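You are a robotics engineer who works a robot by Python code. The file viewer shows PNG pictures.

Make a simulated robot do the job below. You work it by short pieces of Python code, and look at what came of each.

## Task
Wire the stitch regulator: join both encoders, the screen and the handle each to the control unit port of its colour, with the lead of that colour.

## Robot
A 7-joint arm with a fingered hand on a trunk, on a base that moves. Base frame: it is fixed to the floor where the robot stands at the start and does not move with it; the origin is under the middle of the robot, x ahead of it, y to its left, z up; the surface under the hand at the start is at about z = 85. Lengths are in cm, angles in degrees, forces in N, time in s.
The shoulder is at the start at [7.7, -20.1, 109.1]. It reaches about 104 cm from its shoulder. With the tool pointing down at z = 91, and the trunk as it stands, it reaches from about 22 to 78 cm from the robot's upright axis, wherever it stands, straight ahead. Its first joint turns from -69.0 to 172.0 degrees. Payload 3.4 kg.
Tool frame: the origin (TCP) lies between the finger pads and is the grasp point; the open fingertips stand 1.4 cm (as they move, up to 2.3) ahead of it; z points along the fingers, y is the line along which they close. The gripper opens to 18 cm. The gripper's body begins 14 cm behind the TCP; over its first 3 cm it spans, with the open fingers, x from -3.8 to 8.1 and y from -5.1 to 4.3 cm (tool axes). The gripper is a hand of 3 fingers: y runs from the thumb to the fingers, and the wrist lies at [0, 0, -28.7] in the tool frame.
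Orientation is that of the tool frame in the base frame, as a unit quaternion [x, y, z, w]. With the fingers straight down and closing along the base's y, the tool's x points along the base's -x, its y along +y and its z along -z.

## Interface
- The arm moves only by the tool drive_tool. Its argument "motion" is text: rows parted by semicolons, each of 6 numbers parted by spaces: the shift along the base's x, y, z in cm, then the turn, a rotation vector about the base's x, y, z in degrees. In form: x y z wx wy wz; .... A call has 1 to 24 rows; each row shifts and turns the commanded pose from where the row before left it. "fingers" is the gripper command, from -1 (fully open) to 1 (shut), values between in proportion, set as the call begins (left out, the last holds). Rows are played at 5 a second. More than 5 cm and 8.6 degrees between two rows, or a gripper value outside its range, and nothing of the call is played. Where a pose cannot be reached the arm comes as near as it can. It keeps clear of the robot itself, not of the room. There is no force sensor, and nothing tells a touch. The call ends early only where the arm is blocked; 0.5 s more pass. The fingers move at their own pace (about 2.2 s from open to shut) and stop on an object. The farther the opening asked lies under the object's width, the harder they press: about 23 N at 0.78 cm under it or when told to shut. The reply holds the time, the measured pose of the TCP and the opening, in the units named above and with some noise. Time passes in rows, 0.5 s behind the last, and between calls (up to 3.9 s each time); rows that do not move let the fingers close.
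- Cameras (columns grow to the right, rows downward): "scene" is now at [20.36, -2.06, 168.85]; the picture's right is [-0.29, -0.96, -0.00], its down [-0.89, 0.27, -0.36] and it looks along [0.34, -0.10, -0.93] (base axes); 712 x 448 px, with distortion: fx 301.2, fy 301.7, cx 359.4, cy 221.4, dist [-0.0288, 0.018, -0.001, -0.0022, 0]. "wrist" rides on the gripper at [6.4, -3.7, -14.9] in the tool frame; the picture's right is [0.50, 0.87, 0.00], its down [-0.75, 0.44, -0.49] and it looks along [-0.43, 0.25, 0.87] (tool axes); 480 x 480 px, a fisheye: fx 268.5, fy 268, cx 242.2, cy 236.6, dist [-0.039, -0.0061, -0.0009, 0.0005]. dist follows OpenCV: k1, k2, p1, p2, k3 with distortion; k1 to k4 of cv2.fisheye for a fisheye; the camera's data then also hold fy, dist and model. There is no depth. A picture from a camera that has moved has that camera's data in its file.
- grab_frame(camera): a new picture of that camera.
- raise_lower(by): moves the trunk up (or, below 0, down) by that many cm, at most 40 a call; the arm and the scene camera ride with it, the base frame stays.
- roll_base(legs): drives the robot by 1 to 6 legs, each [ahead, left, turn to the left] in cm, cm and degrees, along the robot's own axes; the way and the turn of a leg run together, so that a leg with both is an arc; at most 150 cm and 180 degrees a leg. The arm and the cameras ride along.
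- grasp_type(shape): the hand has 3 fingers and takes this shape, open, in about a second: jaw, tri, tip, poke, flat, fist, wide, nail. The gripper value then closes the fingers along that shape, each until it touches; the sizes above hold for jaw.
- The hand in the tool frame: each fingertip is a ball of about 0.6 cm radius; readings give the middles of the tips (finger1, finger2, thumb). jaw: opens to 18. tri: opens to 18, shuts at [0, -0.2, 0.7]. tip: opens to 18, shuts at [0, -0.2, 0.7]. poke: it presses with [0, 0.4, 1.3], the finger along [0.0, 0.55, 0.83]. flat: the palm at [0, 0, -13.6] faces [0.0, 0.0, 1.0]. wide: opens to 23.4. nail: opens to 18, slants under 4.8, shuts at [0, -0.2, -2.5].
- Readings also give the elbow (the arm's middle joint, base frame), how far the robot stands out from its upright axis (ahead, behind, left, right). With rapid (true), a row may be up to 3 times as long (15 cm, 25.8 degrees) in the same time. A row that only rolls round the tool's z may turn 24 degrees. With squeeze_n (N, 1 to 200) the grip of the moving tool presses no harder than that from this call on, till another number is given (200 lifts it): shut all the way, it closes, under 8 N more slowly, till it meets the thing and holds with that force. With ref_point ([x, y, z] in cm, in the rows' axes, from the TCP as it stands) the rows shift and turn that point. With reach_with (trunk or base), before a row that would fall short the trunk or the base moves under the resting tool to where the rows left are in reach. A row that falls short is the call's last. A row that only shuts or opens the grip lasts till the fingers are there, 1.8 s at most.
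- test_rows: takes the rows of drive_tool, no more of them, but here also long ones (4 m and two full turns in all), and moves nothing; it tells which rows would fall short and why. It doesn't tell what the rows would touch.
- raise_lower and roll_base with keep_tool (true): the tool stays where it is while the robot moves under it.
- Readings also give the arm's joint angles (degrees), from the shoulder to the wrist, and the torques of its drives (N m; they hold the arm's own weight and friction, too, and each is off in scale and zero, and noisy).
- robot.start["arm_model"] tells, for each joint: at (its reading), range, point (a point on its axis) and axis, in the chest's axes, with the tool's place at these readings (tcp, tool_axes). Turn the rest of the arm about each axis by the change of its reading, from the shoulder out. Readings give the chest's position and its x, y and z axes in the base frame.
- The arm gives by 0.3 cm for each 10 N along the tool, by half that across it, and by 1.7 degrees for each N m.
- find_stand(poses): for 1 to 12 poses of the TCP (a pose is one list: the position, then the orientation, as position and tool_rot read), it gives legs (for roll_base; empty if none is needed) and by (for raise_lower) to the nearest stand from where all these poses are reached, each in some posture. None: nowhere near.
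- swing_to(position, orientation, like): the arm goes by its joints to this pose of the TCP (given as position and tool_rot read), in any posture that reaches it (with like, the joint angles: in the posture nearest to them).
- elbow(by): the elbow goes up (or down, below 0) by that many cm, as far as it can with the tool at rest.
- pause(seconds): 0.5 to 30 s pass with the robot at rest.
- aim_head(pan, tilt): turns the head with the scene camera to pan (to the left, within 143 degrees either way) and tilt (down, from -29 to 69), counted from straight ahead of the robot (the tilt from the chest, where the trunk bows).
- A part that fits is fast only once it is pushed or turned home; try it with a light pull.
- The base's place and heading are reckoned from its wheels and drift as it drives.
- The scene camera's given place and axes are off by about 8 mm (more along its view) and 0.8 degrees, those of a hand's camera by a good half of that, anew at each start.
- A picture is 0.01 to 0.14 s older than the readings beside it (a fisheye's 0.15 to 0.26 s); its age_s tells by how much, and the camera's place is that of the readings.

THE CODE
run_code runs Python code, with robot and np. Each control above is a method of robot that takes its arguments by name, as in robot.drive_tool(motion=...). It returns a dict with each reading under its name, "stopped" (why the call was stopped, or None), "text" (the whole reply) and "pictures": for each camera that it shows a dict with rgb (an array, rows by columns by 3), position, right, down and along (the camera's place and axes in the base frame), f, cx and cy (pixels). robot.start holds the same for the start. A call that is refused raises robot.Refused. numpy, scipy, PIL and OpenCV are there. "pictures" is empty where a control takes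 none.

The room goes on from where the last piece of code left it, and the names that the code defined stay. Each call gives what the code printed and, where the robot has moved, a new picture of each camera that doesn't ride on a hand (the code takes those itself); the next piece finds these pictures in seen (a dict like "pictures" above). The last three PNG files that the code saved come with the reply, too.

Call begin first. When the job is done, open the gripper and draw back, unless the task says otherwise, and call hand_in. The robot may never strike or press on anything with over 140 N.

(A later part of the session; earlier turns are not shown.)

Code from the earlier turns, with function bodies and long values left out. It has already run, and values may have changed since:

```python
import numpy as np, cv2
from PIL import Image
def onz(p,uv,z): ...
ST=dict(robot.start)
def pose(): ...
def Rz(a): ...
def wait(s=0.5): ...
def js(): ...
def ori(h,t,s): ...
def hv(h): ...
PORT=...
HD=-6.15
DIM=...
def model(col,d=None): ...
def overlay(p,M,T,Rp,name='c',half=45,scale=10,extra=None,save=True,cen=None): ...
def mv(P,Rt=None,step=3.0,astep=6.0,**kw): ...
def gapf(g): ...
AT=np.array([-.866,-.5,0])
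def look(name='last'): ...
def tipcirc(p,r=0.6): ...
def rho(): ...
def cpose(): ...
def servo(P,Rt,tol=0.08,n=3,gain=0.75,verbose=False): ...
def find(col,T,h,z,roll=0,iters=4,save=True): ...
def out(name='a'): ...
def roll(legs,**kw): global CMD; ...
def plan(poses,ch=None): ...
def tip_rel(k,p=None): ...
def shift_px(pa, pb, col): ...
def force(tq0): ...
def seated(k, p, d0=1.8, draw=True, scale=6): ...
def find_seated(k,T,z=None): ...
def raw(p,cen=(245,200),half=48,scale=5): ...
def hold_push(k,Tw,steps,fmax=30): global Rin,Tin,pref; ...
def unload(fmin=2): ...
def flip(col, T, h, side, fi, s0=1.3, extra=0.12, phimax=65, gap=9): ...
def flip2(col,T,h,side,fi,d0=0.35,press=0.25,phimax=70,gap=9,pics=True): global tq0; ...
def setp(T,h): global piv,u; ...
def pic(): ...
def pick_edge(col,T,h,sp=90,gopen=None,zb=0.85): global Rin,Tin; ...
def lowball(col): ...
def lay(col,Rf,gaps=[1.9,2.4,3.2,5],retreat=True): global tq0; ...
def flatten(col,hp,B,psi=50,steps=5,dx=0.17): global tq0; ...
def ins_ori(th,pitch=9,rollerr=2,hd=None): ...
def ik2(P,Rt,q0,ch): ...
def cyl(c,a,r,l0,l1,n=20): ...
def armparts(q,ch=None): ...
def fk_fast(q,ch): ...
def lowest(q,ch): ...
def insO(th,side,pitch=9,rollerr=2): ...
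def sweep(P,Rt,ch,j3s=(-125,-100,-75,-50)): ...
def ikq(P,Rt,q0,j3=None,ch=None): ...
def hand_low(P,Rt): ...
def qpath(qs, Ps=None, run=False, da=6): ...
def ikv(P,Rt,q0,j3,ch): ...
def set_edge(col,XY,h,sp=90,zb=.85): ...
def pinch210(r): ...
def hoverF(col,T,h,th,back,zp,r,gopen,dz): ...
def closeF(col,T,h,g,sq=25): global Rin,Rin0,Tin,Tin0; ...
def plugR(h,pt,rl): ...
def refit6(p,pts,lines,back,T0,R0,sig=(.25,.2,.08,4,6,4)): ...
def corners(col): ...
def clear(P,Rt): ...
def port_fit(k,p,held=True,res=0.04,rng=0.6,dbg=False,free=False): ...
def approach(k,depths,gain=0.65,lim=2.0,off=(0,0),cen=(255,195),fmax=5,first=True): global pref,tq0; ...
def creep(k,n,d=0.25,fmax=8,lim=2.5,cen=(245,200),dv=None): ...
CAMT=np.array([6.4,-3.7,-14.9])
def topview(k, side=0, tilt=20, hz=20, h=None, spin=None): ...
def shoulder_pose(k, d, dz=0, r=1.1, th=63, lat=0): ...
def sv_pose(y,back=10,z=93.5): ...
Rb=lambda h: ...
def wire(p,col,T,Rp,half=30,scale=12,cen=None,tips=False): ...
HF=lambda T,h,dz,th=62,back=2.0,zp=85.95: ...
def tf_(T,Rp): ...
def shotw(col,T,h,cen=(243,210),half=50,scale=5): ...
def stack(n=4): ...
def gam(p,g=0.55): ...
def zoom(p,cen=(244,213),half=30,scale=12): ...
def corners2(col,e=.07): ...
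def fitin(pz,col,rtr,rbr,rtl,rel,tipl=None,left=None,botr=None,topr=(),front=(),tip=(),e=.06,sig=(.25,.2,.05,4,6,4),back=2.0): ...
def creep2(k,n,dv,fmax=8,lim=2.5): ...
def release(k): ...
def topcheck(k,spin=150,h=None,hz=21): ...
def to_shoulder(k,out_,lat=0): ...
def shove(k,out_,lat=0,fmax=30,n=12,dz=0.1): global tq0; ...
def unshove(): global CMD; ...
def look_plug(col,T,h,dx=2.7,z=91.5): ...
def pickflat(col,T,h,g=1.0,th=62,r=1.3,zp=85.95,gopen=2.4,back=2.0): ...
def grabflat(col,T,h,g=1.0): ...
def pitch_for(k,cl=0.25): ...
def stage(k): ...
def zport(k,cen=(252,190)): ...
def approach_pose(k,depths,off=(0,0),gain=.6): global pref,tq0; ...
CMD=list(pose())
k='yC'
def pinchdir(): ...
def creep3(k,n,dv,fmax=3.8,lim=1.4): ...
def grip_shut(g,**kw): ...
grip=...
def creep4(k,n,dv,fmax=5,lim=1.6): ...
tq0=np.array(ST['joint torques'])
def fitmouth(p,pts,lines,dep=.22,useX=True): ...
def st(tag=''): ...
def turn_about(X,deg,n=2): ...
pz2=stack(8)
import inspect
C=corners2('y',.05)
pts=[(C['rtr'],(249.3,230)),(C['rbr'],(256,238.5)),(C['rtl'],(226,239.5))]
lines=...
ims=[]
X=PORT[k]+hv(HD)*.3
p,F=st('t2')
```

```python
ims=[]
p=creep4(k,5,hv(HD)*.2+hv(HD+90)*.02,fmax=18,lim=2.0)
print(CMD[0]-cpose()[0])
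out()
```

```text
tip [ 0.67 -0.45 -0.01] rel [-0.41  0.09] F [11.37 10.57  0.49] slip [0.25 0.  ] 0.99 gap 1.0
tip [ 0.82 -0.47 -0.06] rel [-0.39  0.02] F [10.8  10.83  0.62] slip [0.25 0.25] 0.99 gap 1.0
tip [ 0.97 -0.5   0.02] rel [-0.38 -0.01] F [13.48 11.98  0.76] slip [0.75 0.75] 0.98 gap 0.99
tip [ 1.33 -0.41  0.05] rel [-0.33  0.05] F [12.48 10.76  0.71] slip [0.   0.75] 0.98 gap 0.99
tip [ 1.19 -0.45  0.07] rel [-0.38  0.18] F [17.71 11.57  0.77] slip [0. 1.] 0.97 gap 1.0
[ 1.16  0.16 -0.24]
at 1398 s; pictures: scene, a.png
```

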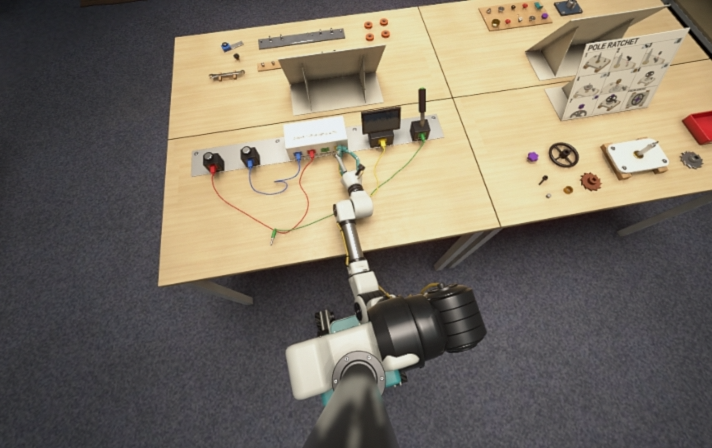

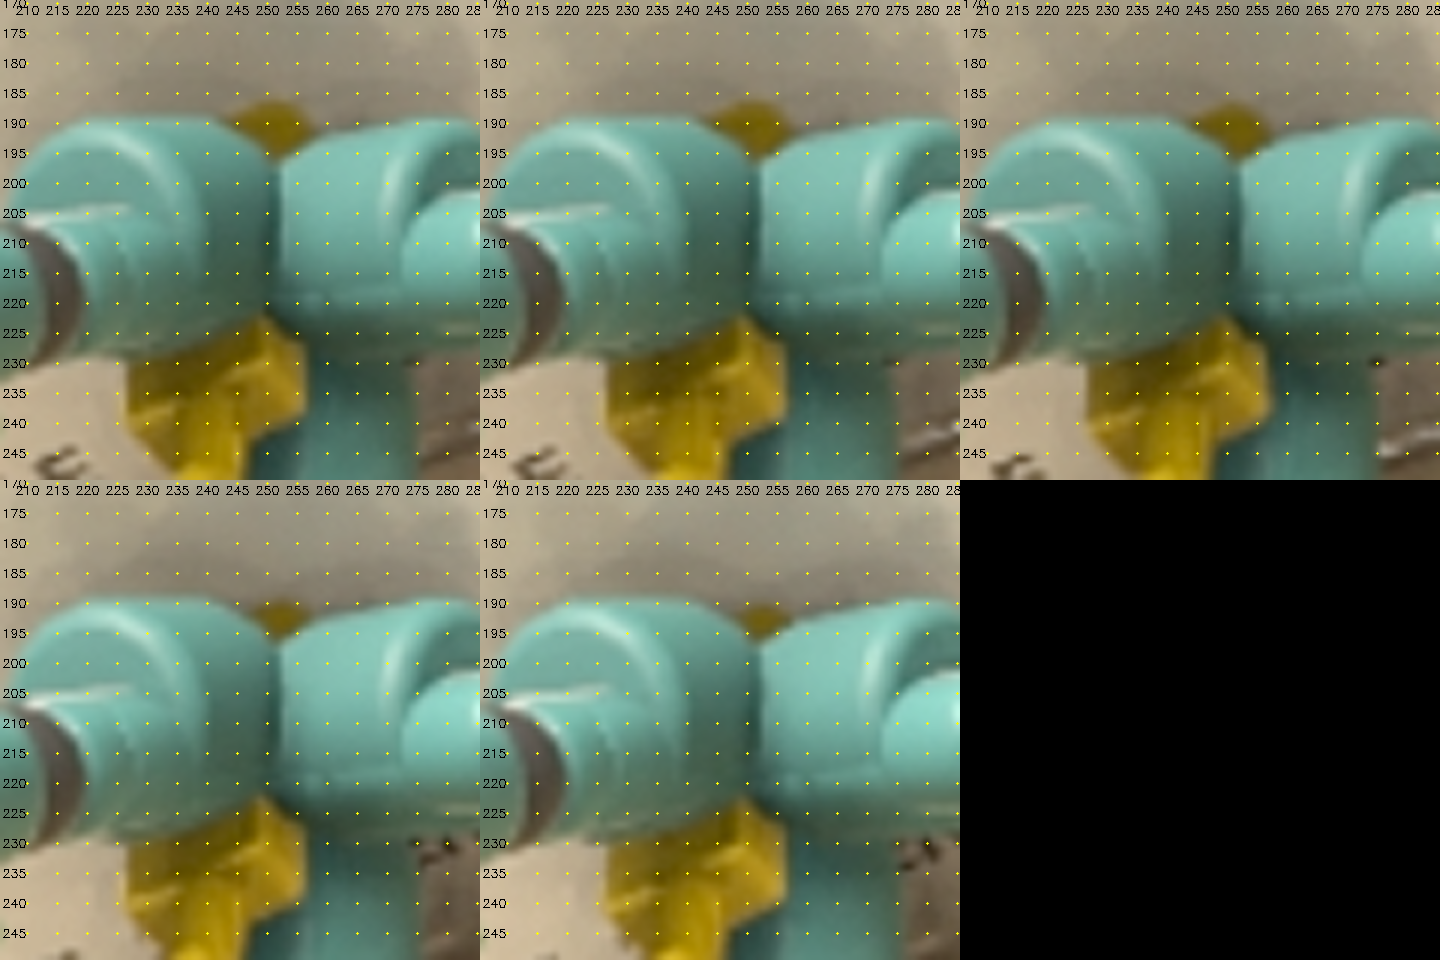

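```python
ims=[]
p=creep4(k,2,hv(HD)*.15,fmax=21,lim=2.5)
release(k)
out()
```

```text
tip [ 1.2  -0.45  0.07] rel [-0.38  0.17] F [18.97 12.01 -0.17] slip [-0.25  1.  ] 0.97 gap 1.0
tip [ 1.23 -0.46  0.08] rel [-0.4   0.19] F [21.21 11.89  0.47] slip [0.  1.5] 0.97 gap 1.03
stop
 F [21.21 11.89  0.47]
 F [12.15 12.93  0.69]
 F [ 3.75 12.75  1.  ]
 F [ 1.19 12.67  2.03]
drv: off [-2.04 -0.28  0.85] e arm would meet the robot's body; short by 0.6 cm and 0.0 degrees)
joints allow a turn about the tool's z of: [0.0, -360.0]
trunk travel left (down, up): [-43.8, 10.5]
robot x, y, heading: [-5.91, -5.37, -0.2]
stands out: [74.8, 28.0, 26.3, 27.6]
chest position: [-5.02, -5.77, 133.19]
chest axes: [[1.0, -0.0051, -0.0086], [0.0051, 1.0, 0.002], [0.0085, -0.0021, 1.0]]
head pan, tilt: [-16.6, 68.8]
at 1408 s; pictures: scene, a.png
```

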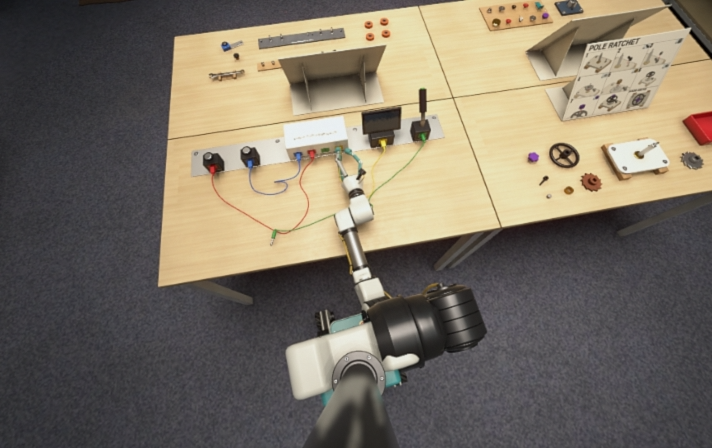

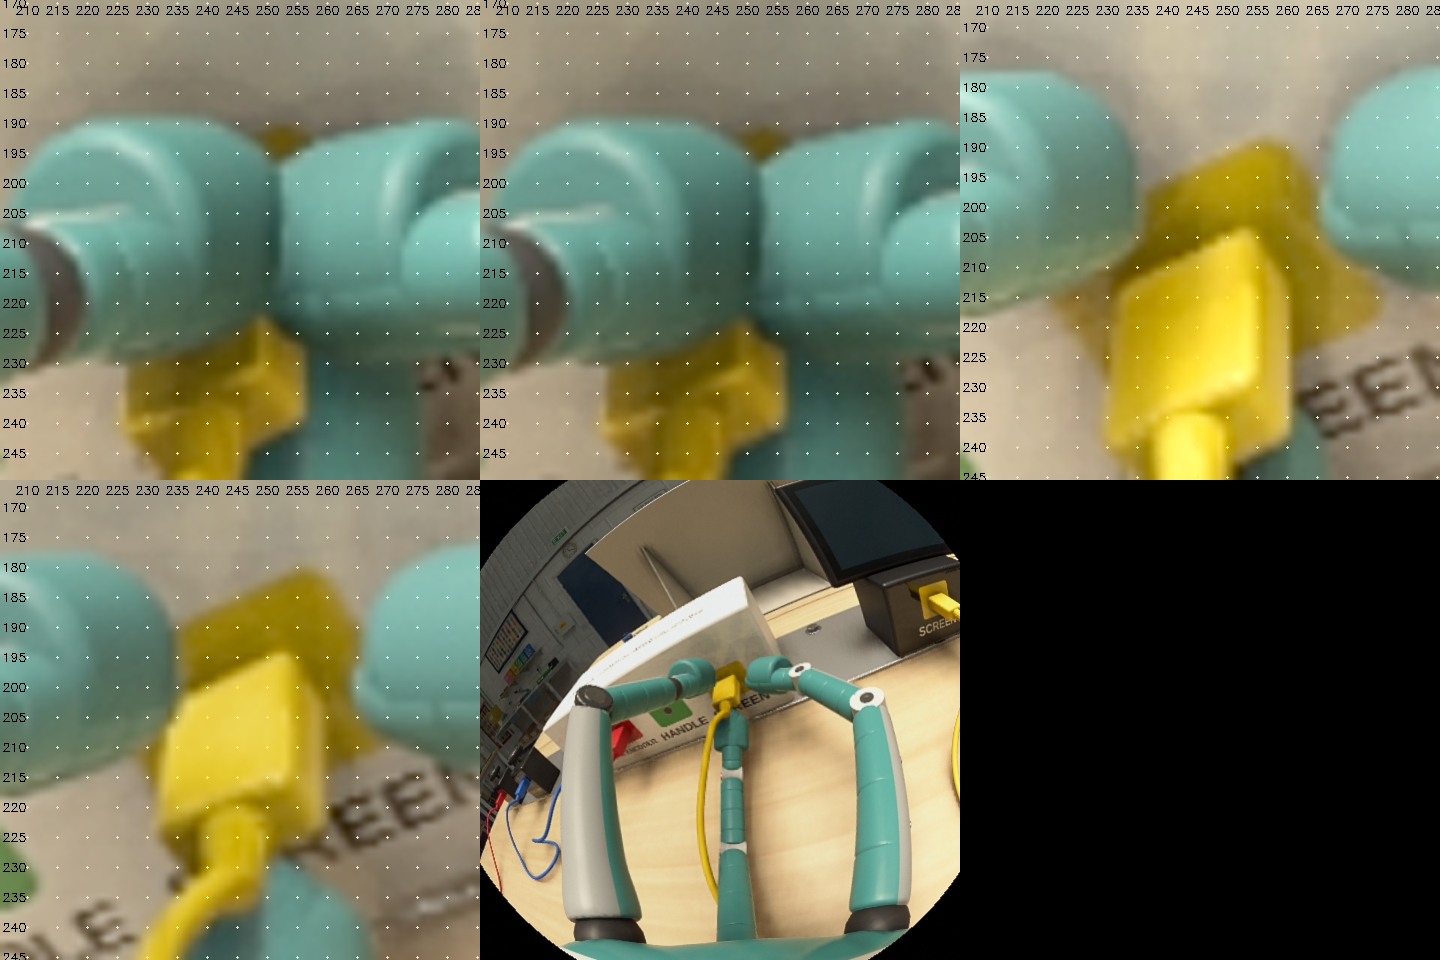

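```python
ims=[]
js(); print(pose()[0], cpose()[0], ST['fingertips'], ST['elbow'] if 'elbow' in ST else ST.keys())
P,Rt=cpose(); print(P+Rt.apply(ST['fingertips']))
```

```text
[67.3, -20.03, 90.42] [5.3, -15.7, -0.3, 84.8, -23.3, -7.7, 157.0] [3.22, -15.38, 96.42] [-5.03, -5.77, 133.19]
[ 67.3  -20.03  90.42] [ 67.57 -20.06  90.38] [[1.46, 0.81, 0.73], [-1.48, 0.93, 0.73], [0.03, -1.77, 0.81]] [3.22, -15.38, 96.42]
[[ 68.31 -21.72  90.33]
 [ 68.07 -19.26  88.74]
 [ 68.57 -19.17  91.79]]
at 1408 s; pictures: none, as the robot has not moved
```

```python
ims=[]
mv(CMD[0]+[0,-.8,0],step=.4); wait(.5); raw(look(),cen=(246,215),half=60,scale=4)
roll([[-4,-1,0]]); wait(1); CMD=list(pose()); p=look(); raw(p,cen=(246,200),half=60,scale=4); ims.append(p['rgb'].copy()); out()
```

```text
[-9.15, -6.62, -0.1]
[63.58, -21.96, 90.44] [5.2, -14.1, -0.6, 85.3, -22.1, -8.0, 157.2] [-0.91, -17.43, 96.25] [-8.86, -6.69, 133.24]
at 1412 s; pictures: scene, a.png
```

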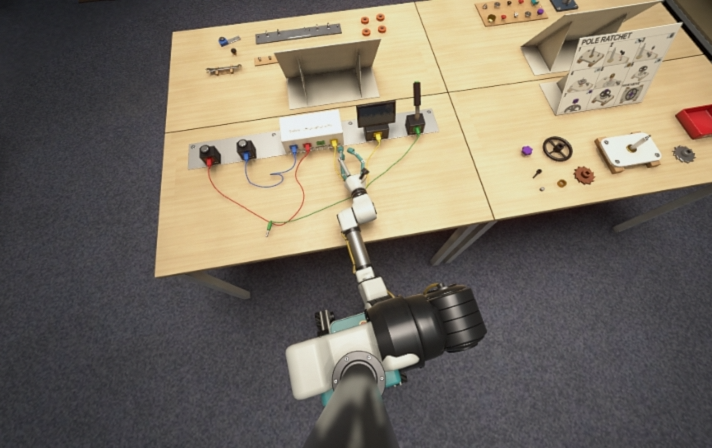

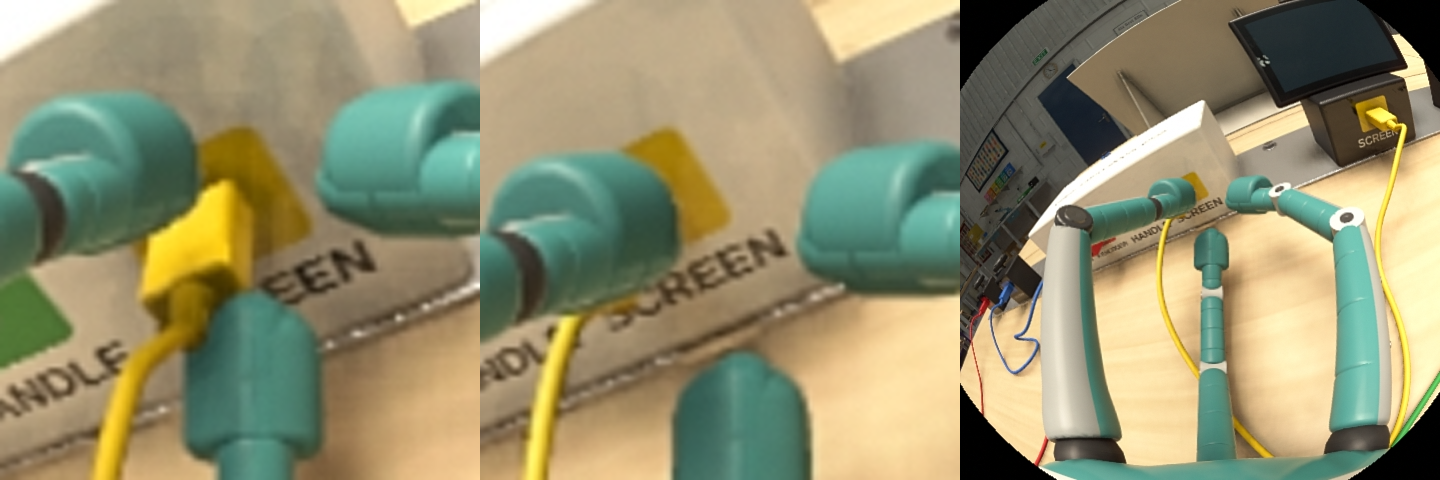

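```python
ims=[]
mv(CMD[0]+[1,0,5],step=1.5); js()
Pv,Rv=topview(k,tilt=14,hz=21,spin=150,h=HD+15,side=0); print(Pv)
plan([(Pv,Rv)])
```

```text
[64.32, -21.96, 95.3] [6.6, -14.3, -2.4, 92.0, -18.3, -16.4, 153.2] [0.32, -17.07, 96.28] [-8.87, -6.91, 133.15]
[ 67.18 -20.16  94.15]
[ 67.2 -20.2  94.2] [ 58.  10. -42.  63.  36. -92. 142.] 0.0 0.0 [ 26.06 -31.81 114.51]
at 1414 s; pictures: scene
```

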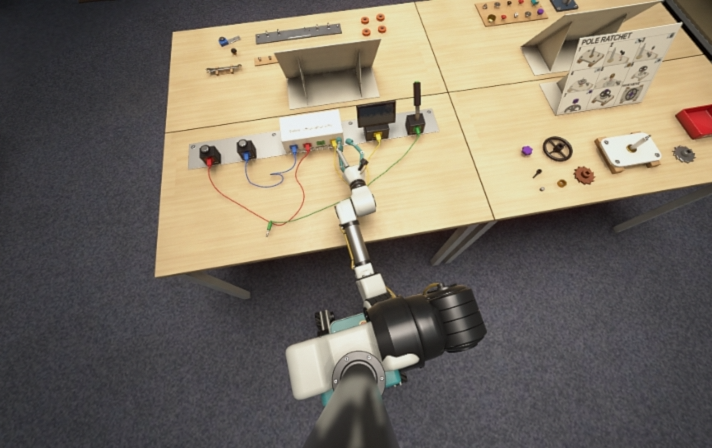

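```python
ims=[]
p=topcheck('yC'); out()
```

```text
[66.66, -20.11, 93.93] [52.0, 0.2, -22.1, 63.3, 15.2, -97.8, 131.3] [24.63, -25.54, 111.9] [-8.63, -6.95, 133.24]
at 1419 s; pictures: scene, a.png
```

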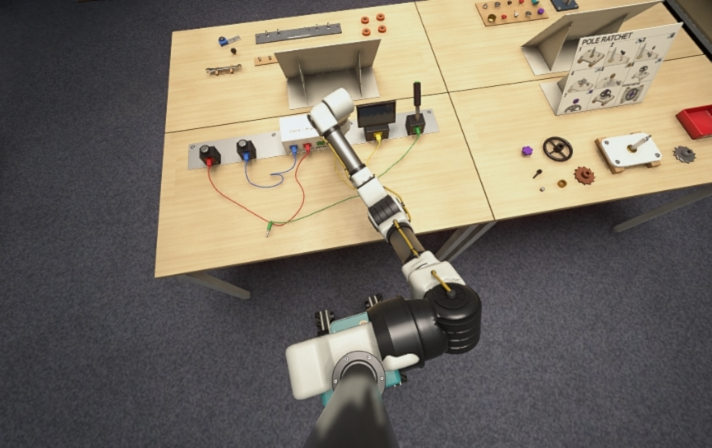

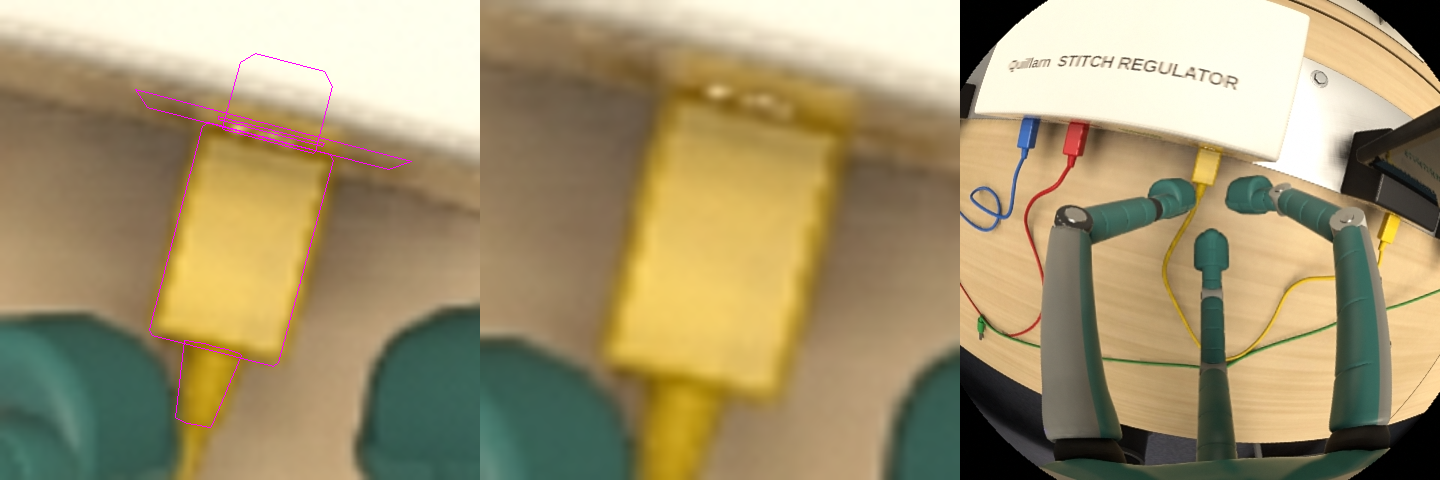

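```python
ims=[]
mv(CMD[0]+[-2,0,3],step=2)
to_shoulder('yC',0.0); out()
```

```text
[67.15, -18.94, 95.17] [29.7, 18.3, -48.1, 90.1, -19.6, -60.5, 123.0] [12.81, -36.6, 101.52] [-8.71, -7.16, 133.09]
at 1425 s; pictures: scene, a.png
```

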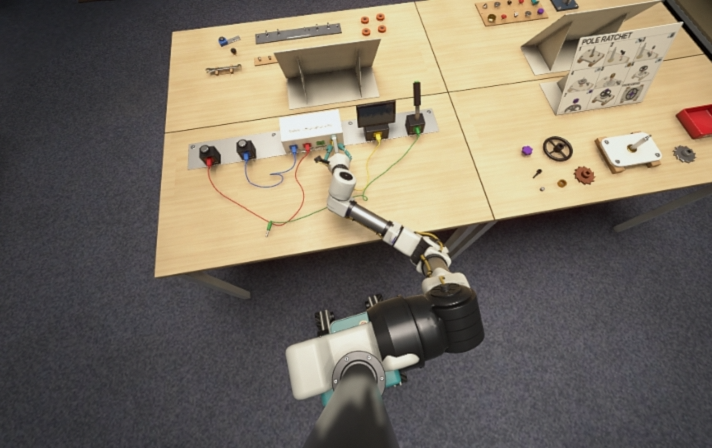

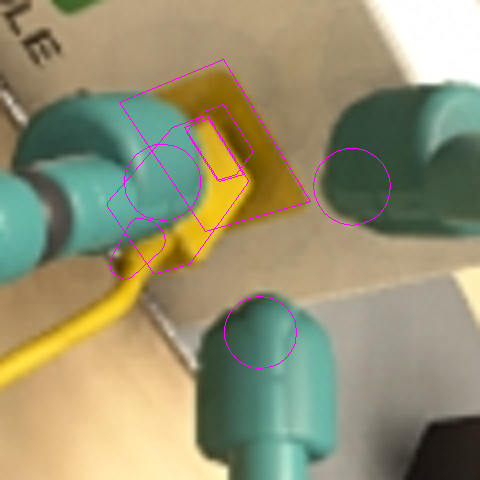

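```python
ims=[]
shove('yC',0.0,lat=0,dz=0.1,fmax=25); out()
```

```text
(array([ 0.  ,  0.01, -0.04]), array([-0.02,  0.23, -0.4 ]))
(0.55, [[0.39, 0.26, 0.64], [-0.77, 0.56, 0.71], [0.01, -0.87, 0.67]])
fwd 0.14 left 0.26 up -0.07 F [ 0.91  0.73 -0.38] gap 0.43
fwd 0.35 left 0.06 up -0.07 F [ 6.08  1.62 -1.4 ] gap 0.52
fwd 0.61 left 0.11 up -0.14 F [ 7.57  1.4  -1.03] gap 0.54
fwd 0.45 left 0.12 up -0.07 F [11.39  2.41 -1.38] gap 0.58
fwd 0.66 left 0.16 up -0.14 F [11.69  1.62  0.57] gap 0.71
fwd 0.53 left 0.27 up -0.28 F [19.5   2.15  0.27] gap 0.76
fwd 0.54 left 0.28 up -0.32 F [23.64  2.87 -0.15] gap 0.74
fwd 0.70 left 0.29 up -0.27 F [29.37  2.84 -0.39] gap 0.79
at 1439 s; pictures: scene, a.png
```

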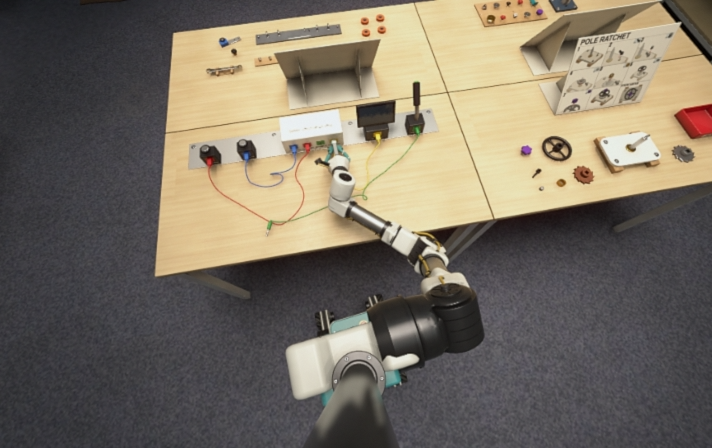

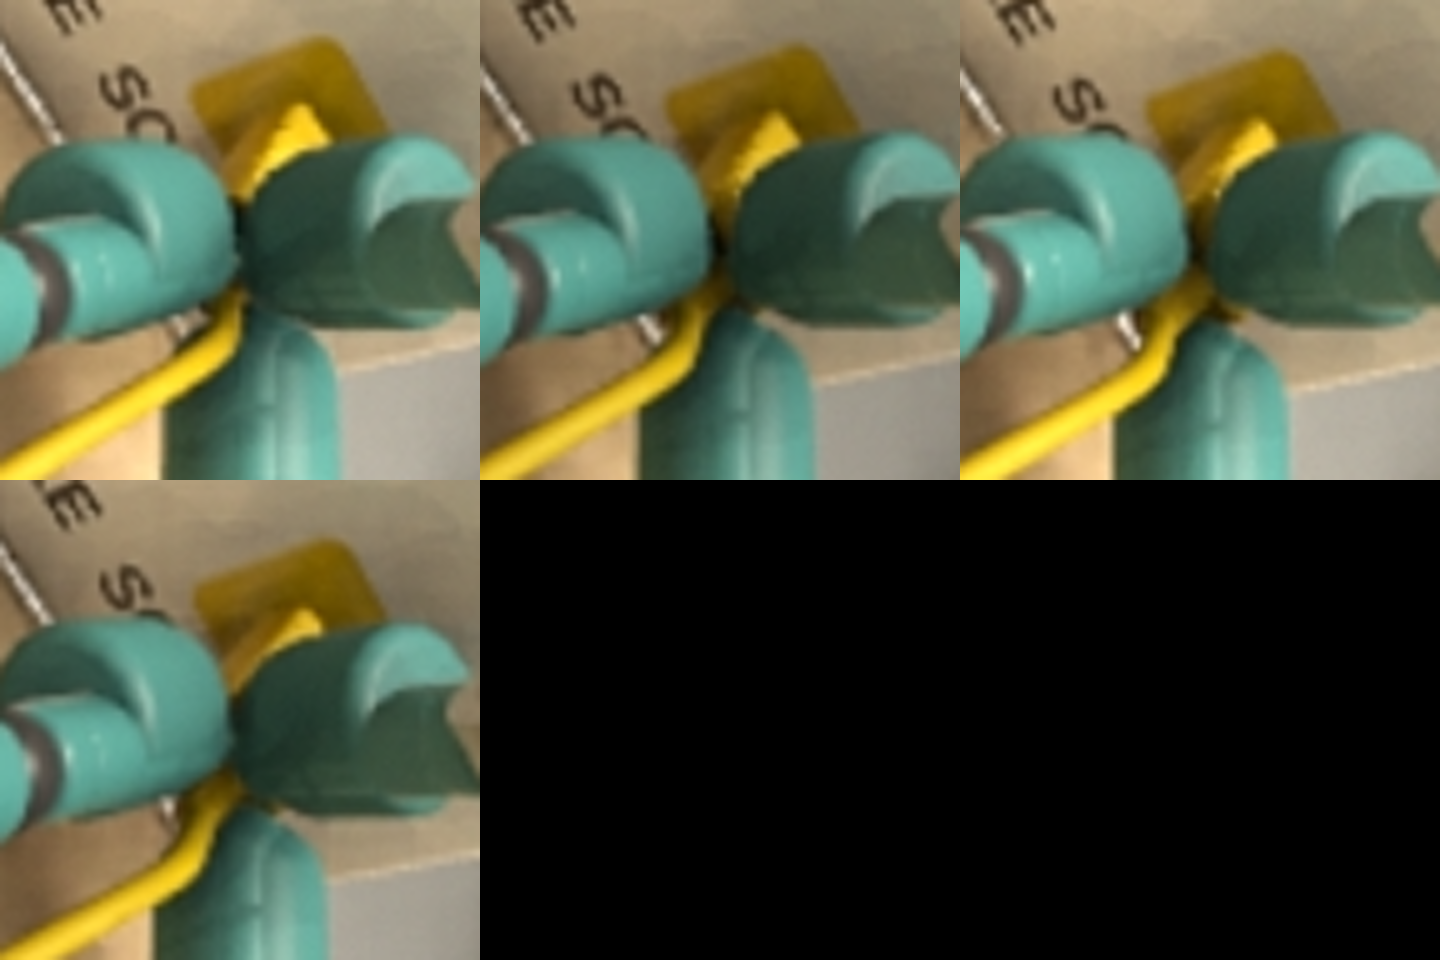

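```python
ims=[]
unshove(); p=topcheck('yC'); out()
```

```text
F [29.37  2.84 -0.39]
 F [17.41  2.12  0.45]
 F [11.17  1.89  0.03]
 F [3.44 0.38 0.13]
[66.96, -20.02, 94.15] [53.0, 0.3, -22.9, 61.9, 16.0, -97.6, 131.4] [25.47, -25.55, 112.22] [-8.51, -6.93, 133.16]
at 1451 s; pictures: scene, a.png
```

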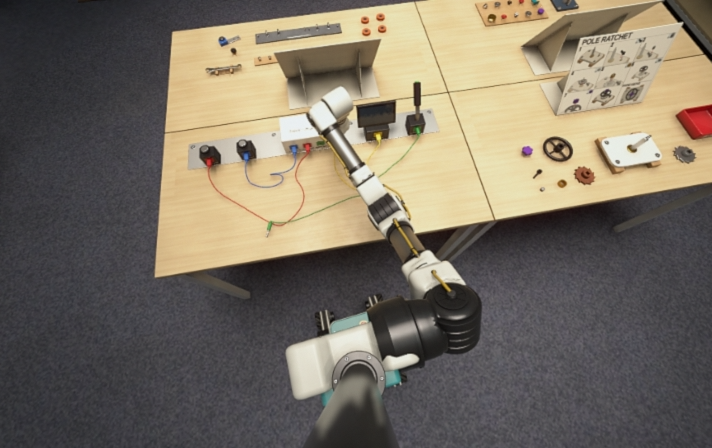

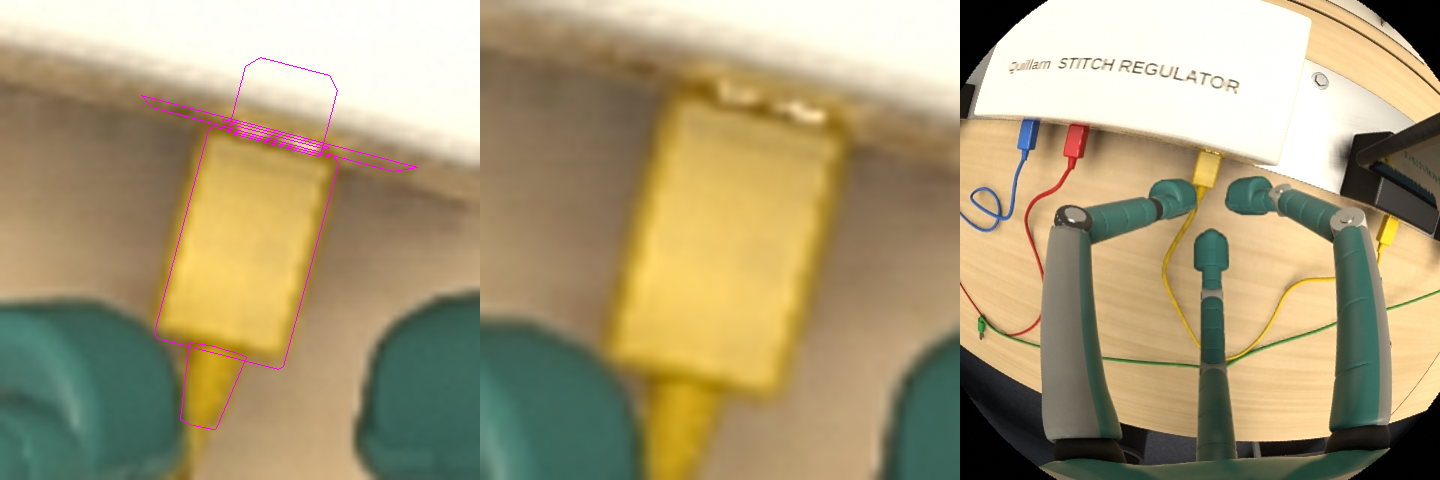

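```python
ims=[]
mv(CMD[0]+[-5,0,6],step=2.5)
ps=robot.grab_frame(camera='scene')['pictures']['scene']
im=cv2.resize(ps['rgb'][130:280,190:440],None,fx=5,fy=5,interpolation=cv2.INTER_CUBIC); Image.fromarray(im).save('a.png')
print(AT, CAMT)
print(robot.start['arm_model'])
```

```text
[-0.87 -0.5   0.  ] [  6.4  -3.7 -14.9]
{'at': [133.61, 12.68, -78.99, 87.2, -57.73, 107.63, 172.81], 'range': [[-66.0, 170.0], [-23.0, 147.0], [-147.0, 147.0], [2.0, 144.0], [-164.0, 164.0], [-115.0, 115.0], [-172.0, 172.0]], 'point': [[1.55, -12.37, 0.02], [1.55, -19.87, 0.04], [9.67, -22.39, 7.85], [28.69, -25.19, 26.98], [31.61, -15.28, 32.71], [26.55, 8.41, 39.08], [27.64, 8.39, 33.69]], 'axis': [[-0.0004, -1.0, 0.0021], [0.6927, -0.0018, -0.7212], [0.7036, -0.2183, 0.6763], [-0.7102, -0.1846, 0.6793], [0.0578, 0.9465, 0.3176], [-0.9724, 0.1254, -0.1967], [0.1979, -0.0032, -0.9802]], 'slides': [False, False, False, False, False, False, False], 'tcp': [32.23, 8.32, 10.92], 'tool_axes': [[-0.9802, 0.0003, -0.1979], [0.001, 1.0, -0.0031], [0.1979, -0.0032, -0.9802]]}
at 1452 s; pictures: scene, a.png
```

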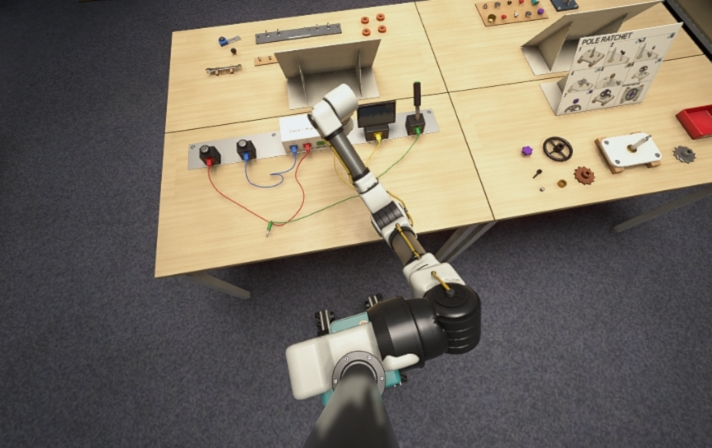

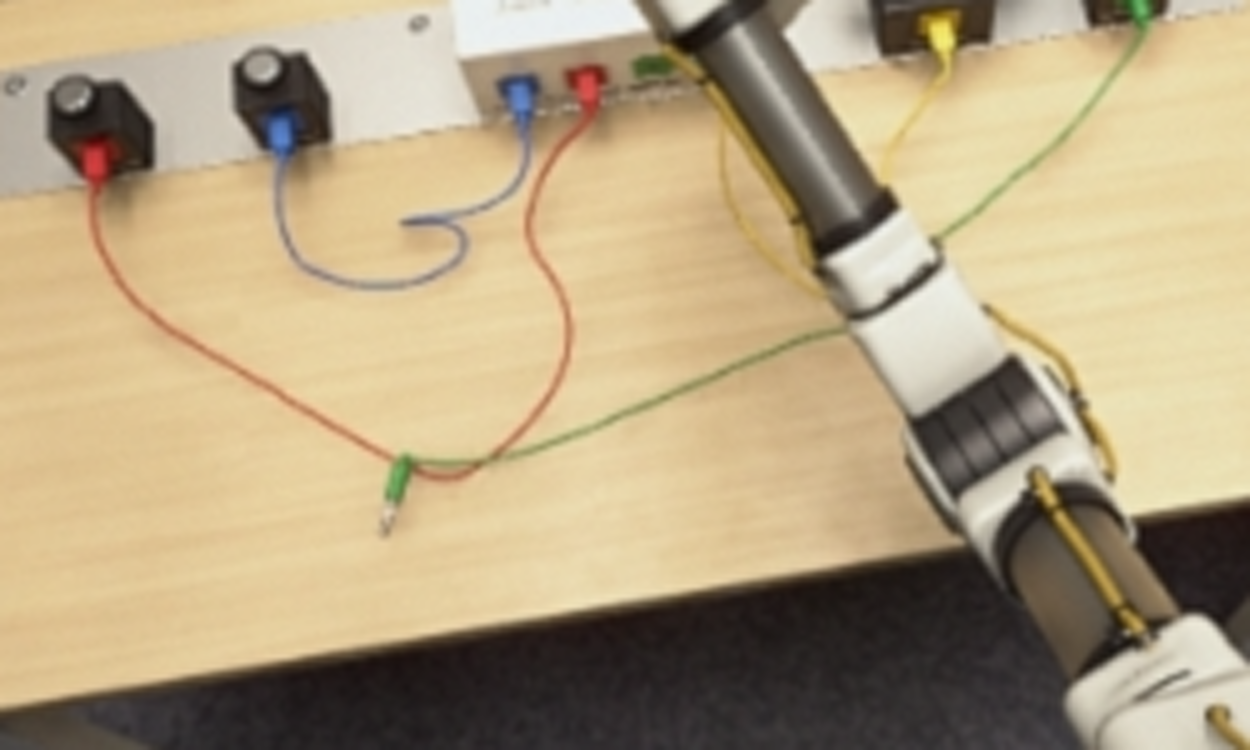

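```python
ims=[]
ps2=dict(ps)
try:
    W=onz(ps2,np.array([[268.6,230.2],[267,236.5],[270.9,221.5]]),85.7); print(W)
except Exception as e: print('err',e, ps.keys())
d=W[1]-W[2]; hg=np.degrees(np.arctan2(d[1],d[0])); print(hg)
Tg=W[0].copy()
for hh in [-100,-70,-40,-10,20,50,80]:
  for sp in [90]:
    Rt=ori(hh,0,sp); print(hh,sp,end=' '); plan([(Tg+[0,0,6],Rt)])
print(CMD[1].apply(np.eye(3)))
js()
```

```text
[[40.78 13.29 85.7 ]
 [38.48 14.34 85.7 ]
 [44.01 11.79 85.7 ]]
155.27893877190414
-100 90 [40.8 13.3 91.7] [ 26. -23. -29.  90. 164. 115. 128.] 2.5 11.9 [ 10.82 -10.4  103.13]
-70 90 [40.8 13.3 91.7] [ 26. -23. -29.  90. 164. 115.  98.] 2.5 11.9 [ 10.82 -10.4  103.13]
-40 90 [40.8 13.3 91.7] [ -8. -23. -18. 115.   9. -75. 172.] 8.68 73.9 [ -9.24 -10.82  98.08]
-10 90 [40.8 13.3 91.7] [  10.  -23.  -26.  104.   -3. -101.  172.] 7.45 51.2 [  2.   -10.5   99.36]
20 90 [40.8 13.3 91.7] [  21.  -23.  -33.   94.   -1. -110.  172.] 4.75 29.1 [  7.81 -10.23 101.63]
50 90 [40.8 13.3 91.7] [  32.  -23.  -41.   82.    7. -115.  172.] 1.48 8.6 [ 13.18  -9.92 104.96]
80 90 [40.8 13.3 91.7] [  49.  -12.  -62.   81.   41. -111.  172.] 0.0 0.0 [ 21.98 -16.38 109.95]
[[ 0.91 -0.36  0.21]
 [-0.35 -0.93 -0.12]
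 [ 0.24  0.04 -0.97]]
[61.78, -20.15, 100.12] [48.8, 1.0, -20.7, 80.2, 15.0, -111.6, 133.6] [23.54, -26.36, 109.9] [-8.54, -6.94, 133.19]
at 1452 s; pictures: none, as the robot has not moved
```

```python
ims=[]
roll([[0,15,0]]); wait(1.2); CMD=list(pose())
Rt=ori(hg+90,0,90)
plan([(np.array([52,3,100]),ori(hg+90-80,0,90)),(Tg+[0,0,10],Rt),(Tg+[1,0,1],Rt),(np.array([50,0,88]),ori(80+90,0,90)),(np.array([58,-12,86.6]),ori(-6+90,0,90))])
```

```text
[-9.39, 8.45, 0.2]
[61.91, -3.15, 100.24] [48.8, 1.0, -20.6, 80.3, 14.9, -111.8, 133.5] [23.7, -11.06, 109.76] [-8.66, 10.03, 133.16]
[ 52   3 100] [ 92.  24. -98.  91.  91. -82.  82.] 0.0 0.0 [ 29.27 -25.66 133.38]
[40.8 13.3 95.7] [  88.   18. -101.  106.   85.  -80.   24.] 0.0 0.0 [ 30.44 -21.45 131.17]
[41.8 13.3 86.7] [  76.   16. -100.   99.   74.  -79.   20.] 0.0 0.0 [ 29.35 -20.53 123.13]
[50  0 88] [ 77.  28. -96.  93.  77. -79.  77.] 0.0 0.0 [ 27.24 -28.   124.24]
[ 58.  -12.   86.6] [ 70.  30. -84.  73.  74. -82. 139.] 0.0 0.0 [ 25.9  -29.03 121.45]
at 1456 s; pictures: scene
```

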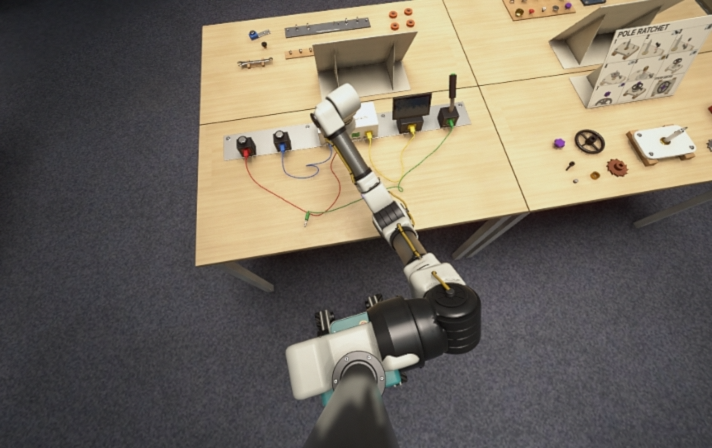

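```python
ims=[]
mv(np.array([53,3,100]),ori(hg+90-80,0,90),step=2.5,astep=7,fingers=gapf(4.5),squeeze_n=200); js()
mv(Tg+[1.5,0,8],ori(hg+90,0,90),step=2.5,astep=7); js()
wait(.7); p=look(); ims.append(cv2.resize(p['rgb'],(960,960),interpolation=cv2.INTER_CUBIC)); out()
```

```text
[52.91, 4.46, 99.96] [65.8, 18.0, -61.9, 89.5, 64.6, -108.0, 76.2] [27.78, -20.94, 119.08] [-8.59, 8.2, 133.22]
[42.2, 14.53, 93.75] [68.9, 16.4, -81.5, 102.6, 70.1, -96.1, 18.0] [28.34, -19.36, 119.77] [-8.69, 8.01, 133.14]
at 1464 s; pictures: scene, a.png
```

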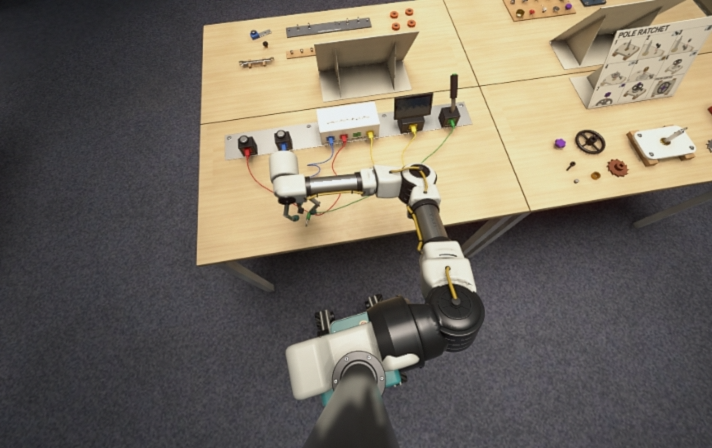

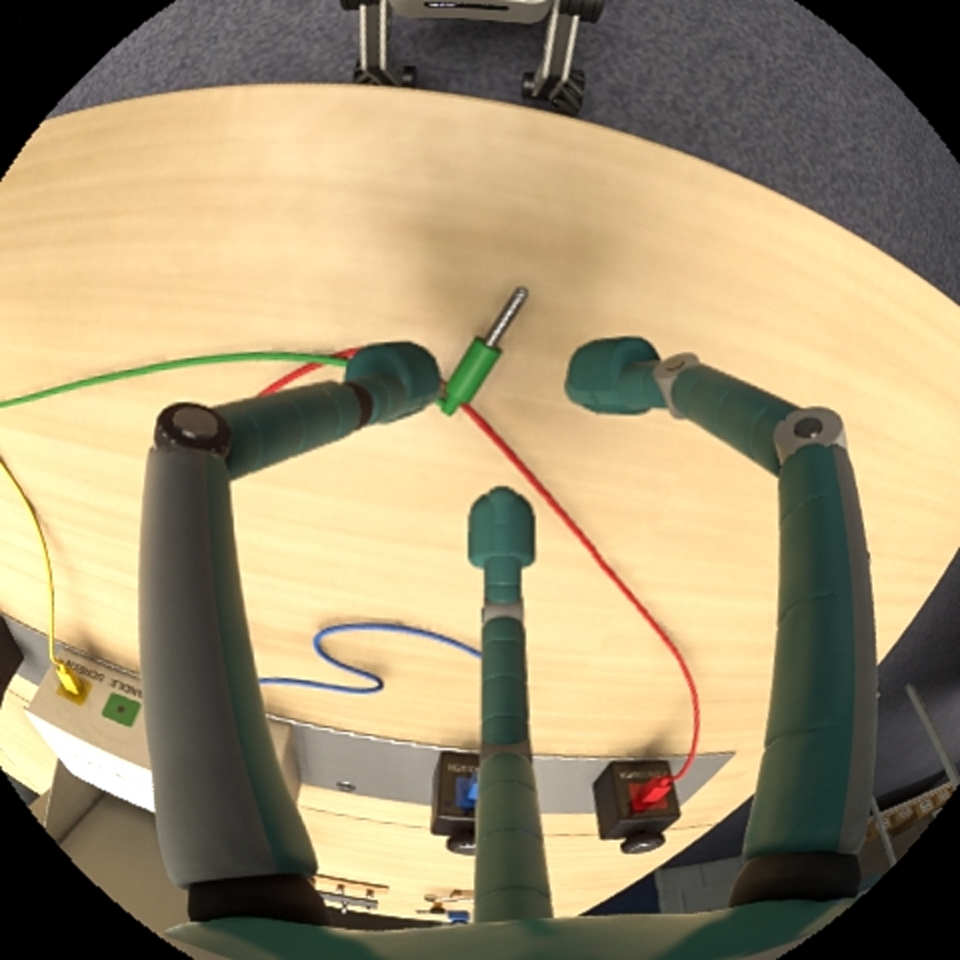

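```python
ims=[]
grip(10); mv(CMD[0]+[0,0,-4],step=2); wait(.7); p=look()
W=onz(p,np.array([[246,172]]),85.7); print(W)
Tg,hg=find('g',Tg,hg,85.03+.675)
ims=[cv2.resize(p['rgb'][120:300,140:320],(720,720),interpolation=cv2.INTER_CUBIC)]+ims
out()
```

```text
[[40.74 13.9  85.7 ]]
find [40.46 11.66 85.7 ] -171.3 167.8
at 1467 s; pictures: scene, a.png
```

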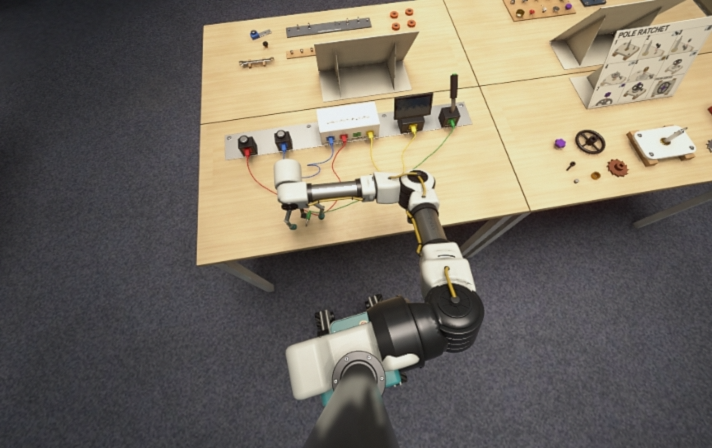

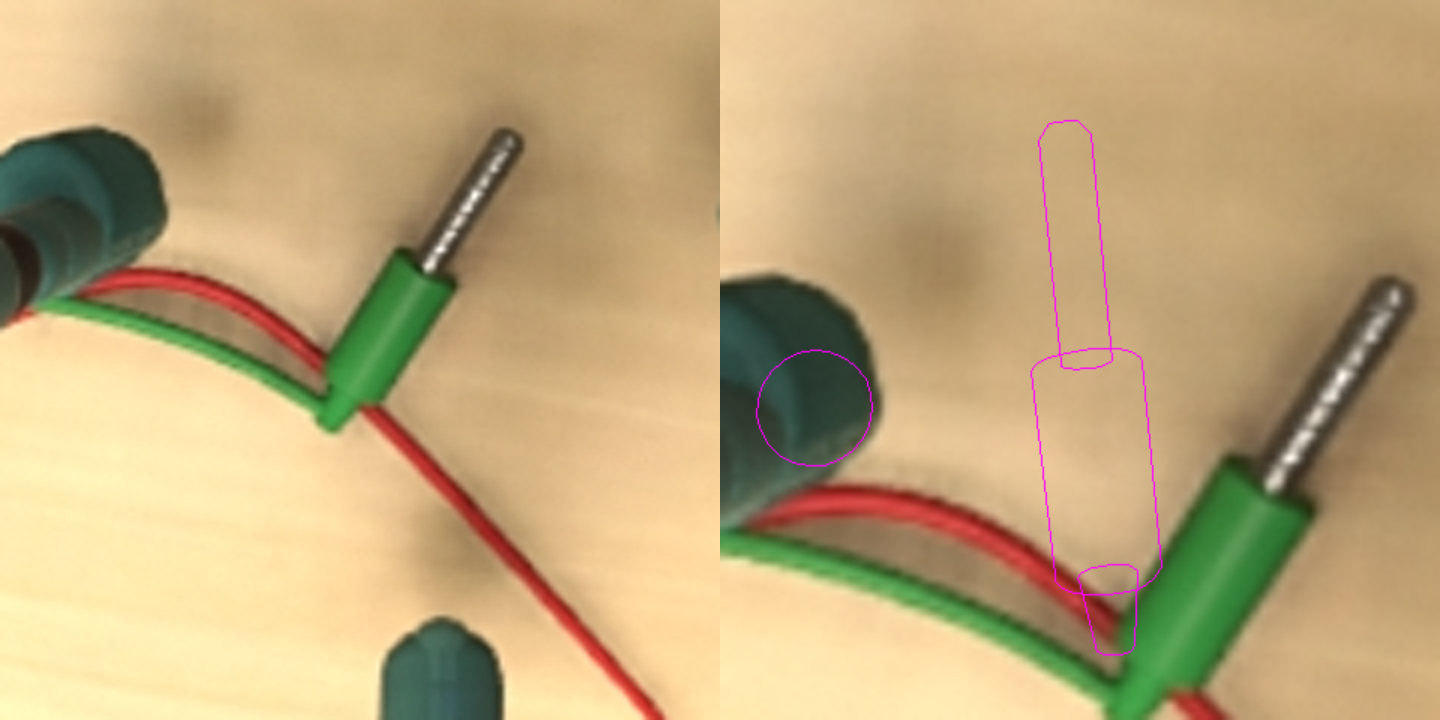

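```python
ims=[]
W=onz(p,np.array([[247,186.2],[267.5,152.5],[222.5,226.2]]),85.705); print(W)
d=W[1]-W[2]; hg=np.degrees(np.arctan2(d[1],d[0])); print(hg)
Tg,hg=find('g',W[0],hg,85.03+.675)
def Pj(T,h,back=.55,zb=.66):
    P=np.array(T)-hv(h)*back-hv(h+90)*.48; P[2]=85.03+zb+.7; return P
Rt=ori(hg+90,0,90)
print(grip(3.4)); print(rho())
servo(Pj(Tg,hg)+[0,0,2.2],Rt,n=2)
Tg,hg=find('g',Tg,hg,85.03+.675)
out()
```

```text
[[41.83 14.08 85.7 ]
 [39.13 15.27 85.7 ]
 [45.31 12.48 85.7 ]]
155.69633556913266
find [41.88 14.01 85.7 ] 153.7 30.1
(3.35, [[1.94, 1.2, 0.73], [-2.05, 1.13, 0.7], [-0.05, -2.29, 0.65]])
(array([2.28, 2.34, 2.29]), array([0.73, 0.7 , 0.65]))
find [41.83 14.11 85.7 ] 153.7 64.3
at 1472 s; pictures: scene, a.png
```

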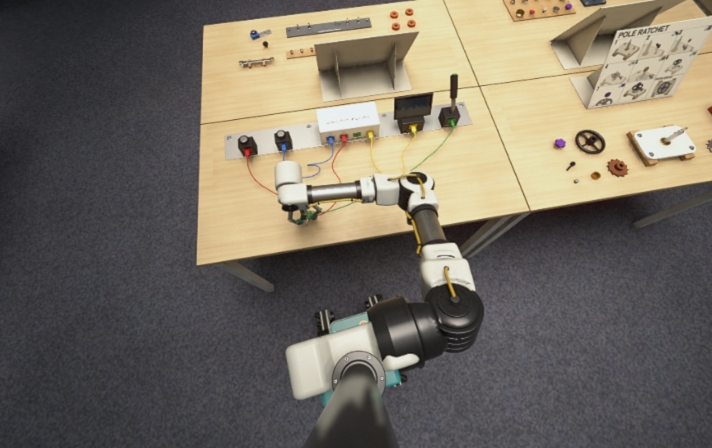

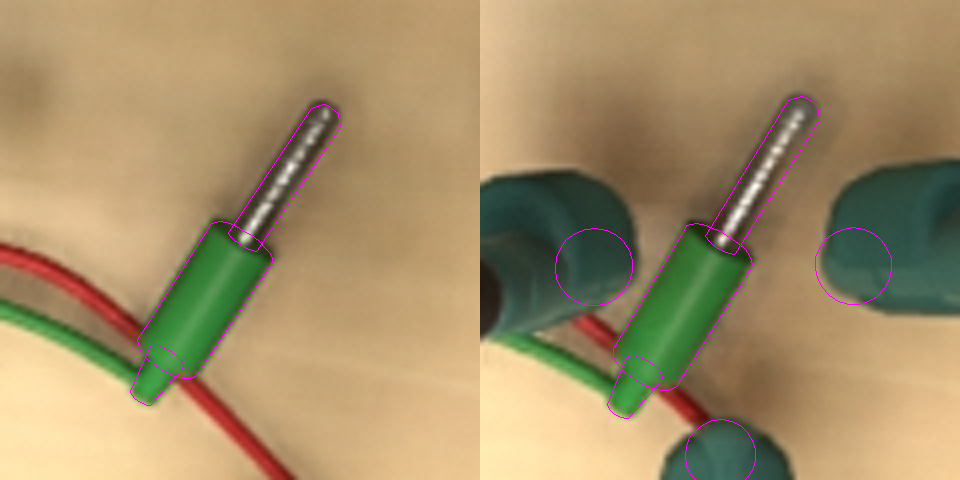

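```python
ims=[]
Rt=ori(hg+90,0,90)
servo(Pj(Tg,hg,back=.5)+[0,0,1.0],Rt,n=2); wait(.5); p=look(); tqa=np.array(ST['joint torques'])
ims.append(overlay(p,model('g'),Tg,Rz(hg),half=60,scale=4,extra=tipcirc(p),save=False))
print(servo(Pj(Tg,hg,back=.5,zb=.72),Rt,n=2)); wait(.5); p=look(); print(force(tqa))
ims.append(overlay(p,model('g'),Tg,Rz(hg),half=60,scale=4,extra=tipcirc(p),save=False))
print(p['ct'][0]+p['ct'][1].apply(p['tips']))
out()
```

```text
(array([-0.04,  0.04, -0.01]), array([ 0.07, -0.12,  0.15]))
[-0.01  0.15 -0.21]
[[41.34 16.22 85.74]
 [44.87 14.44 85.71]
 [41.57 12.2  85.82]]
at 1475 s; pictures: scene, a.png
```

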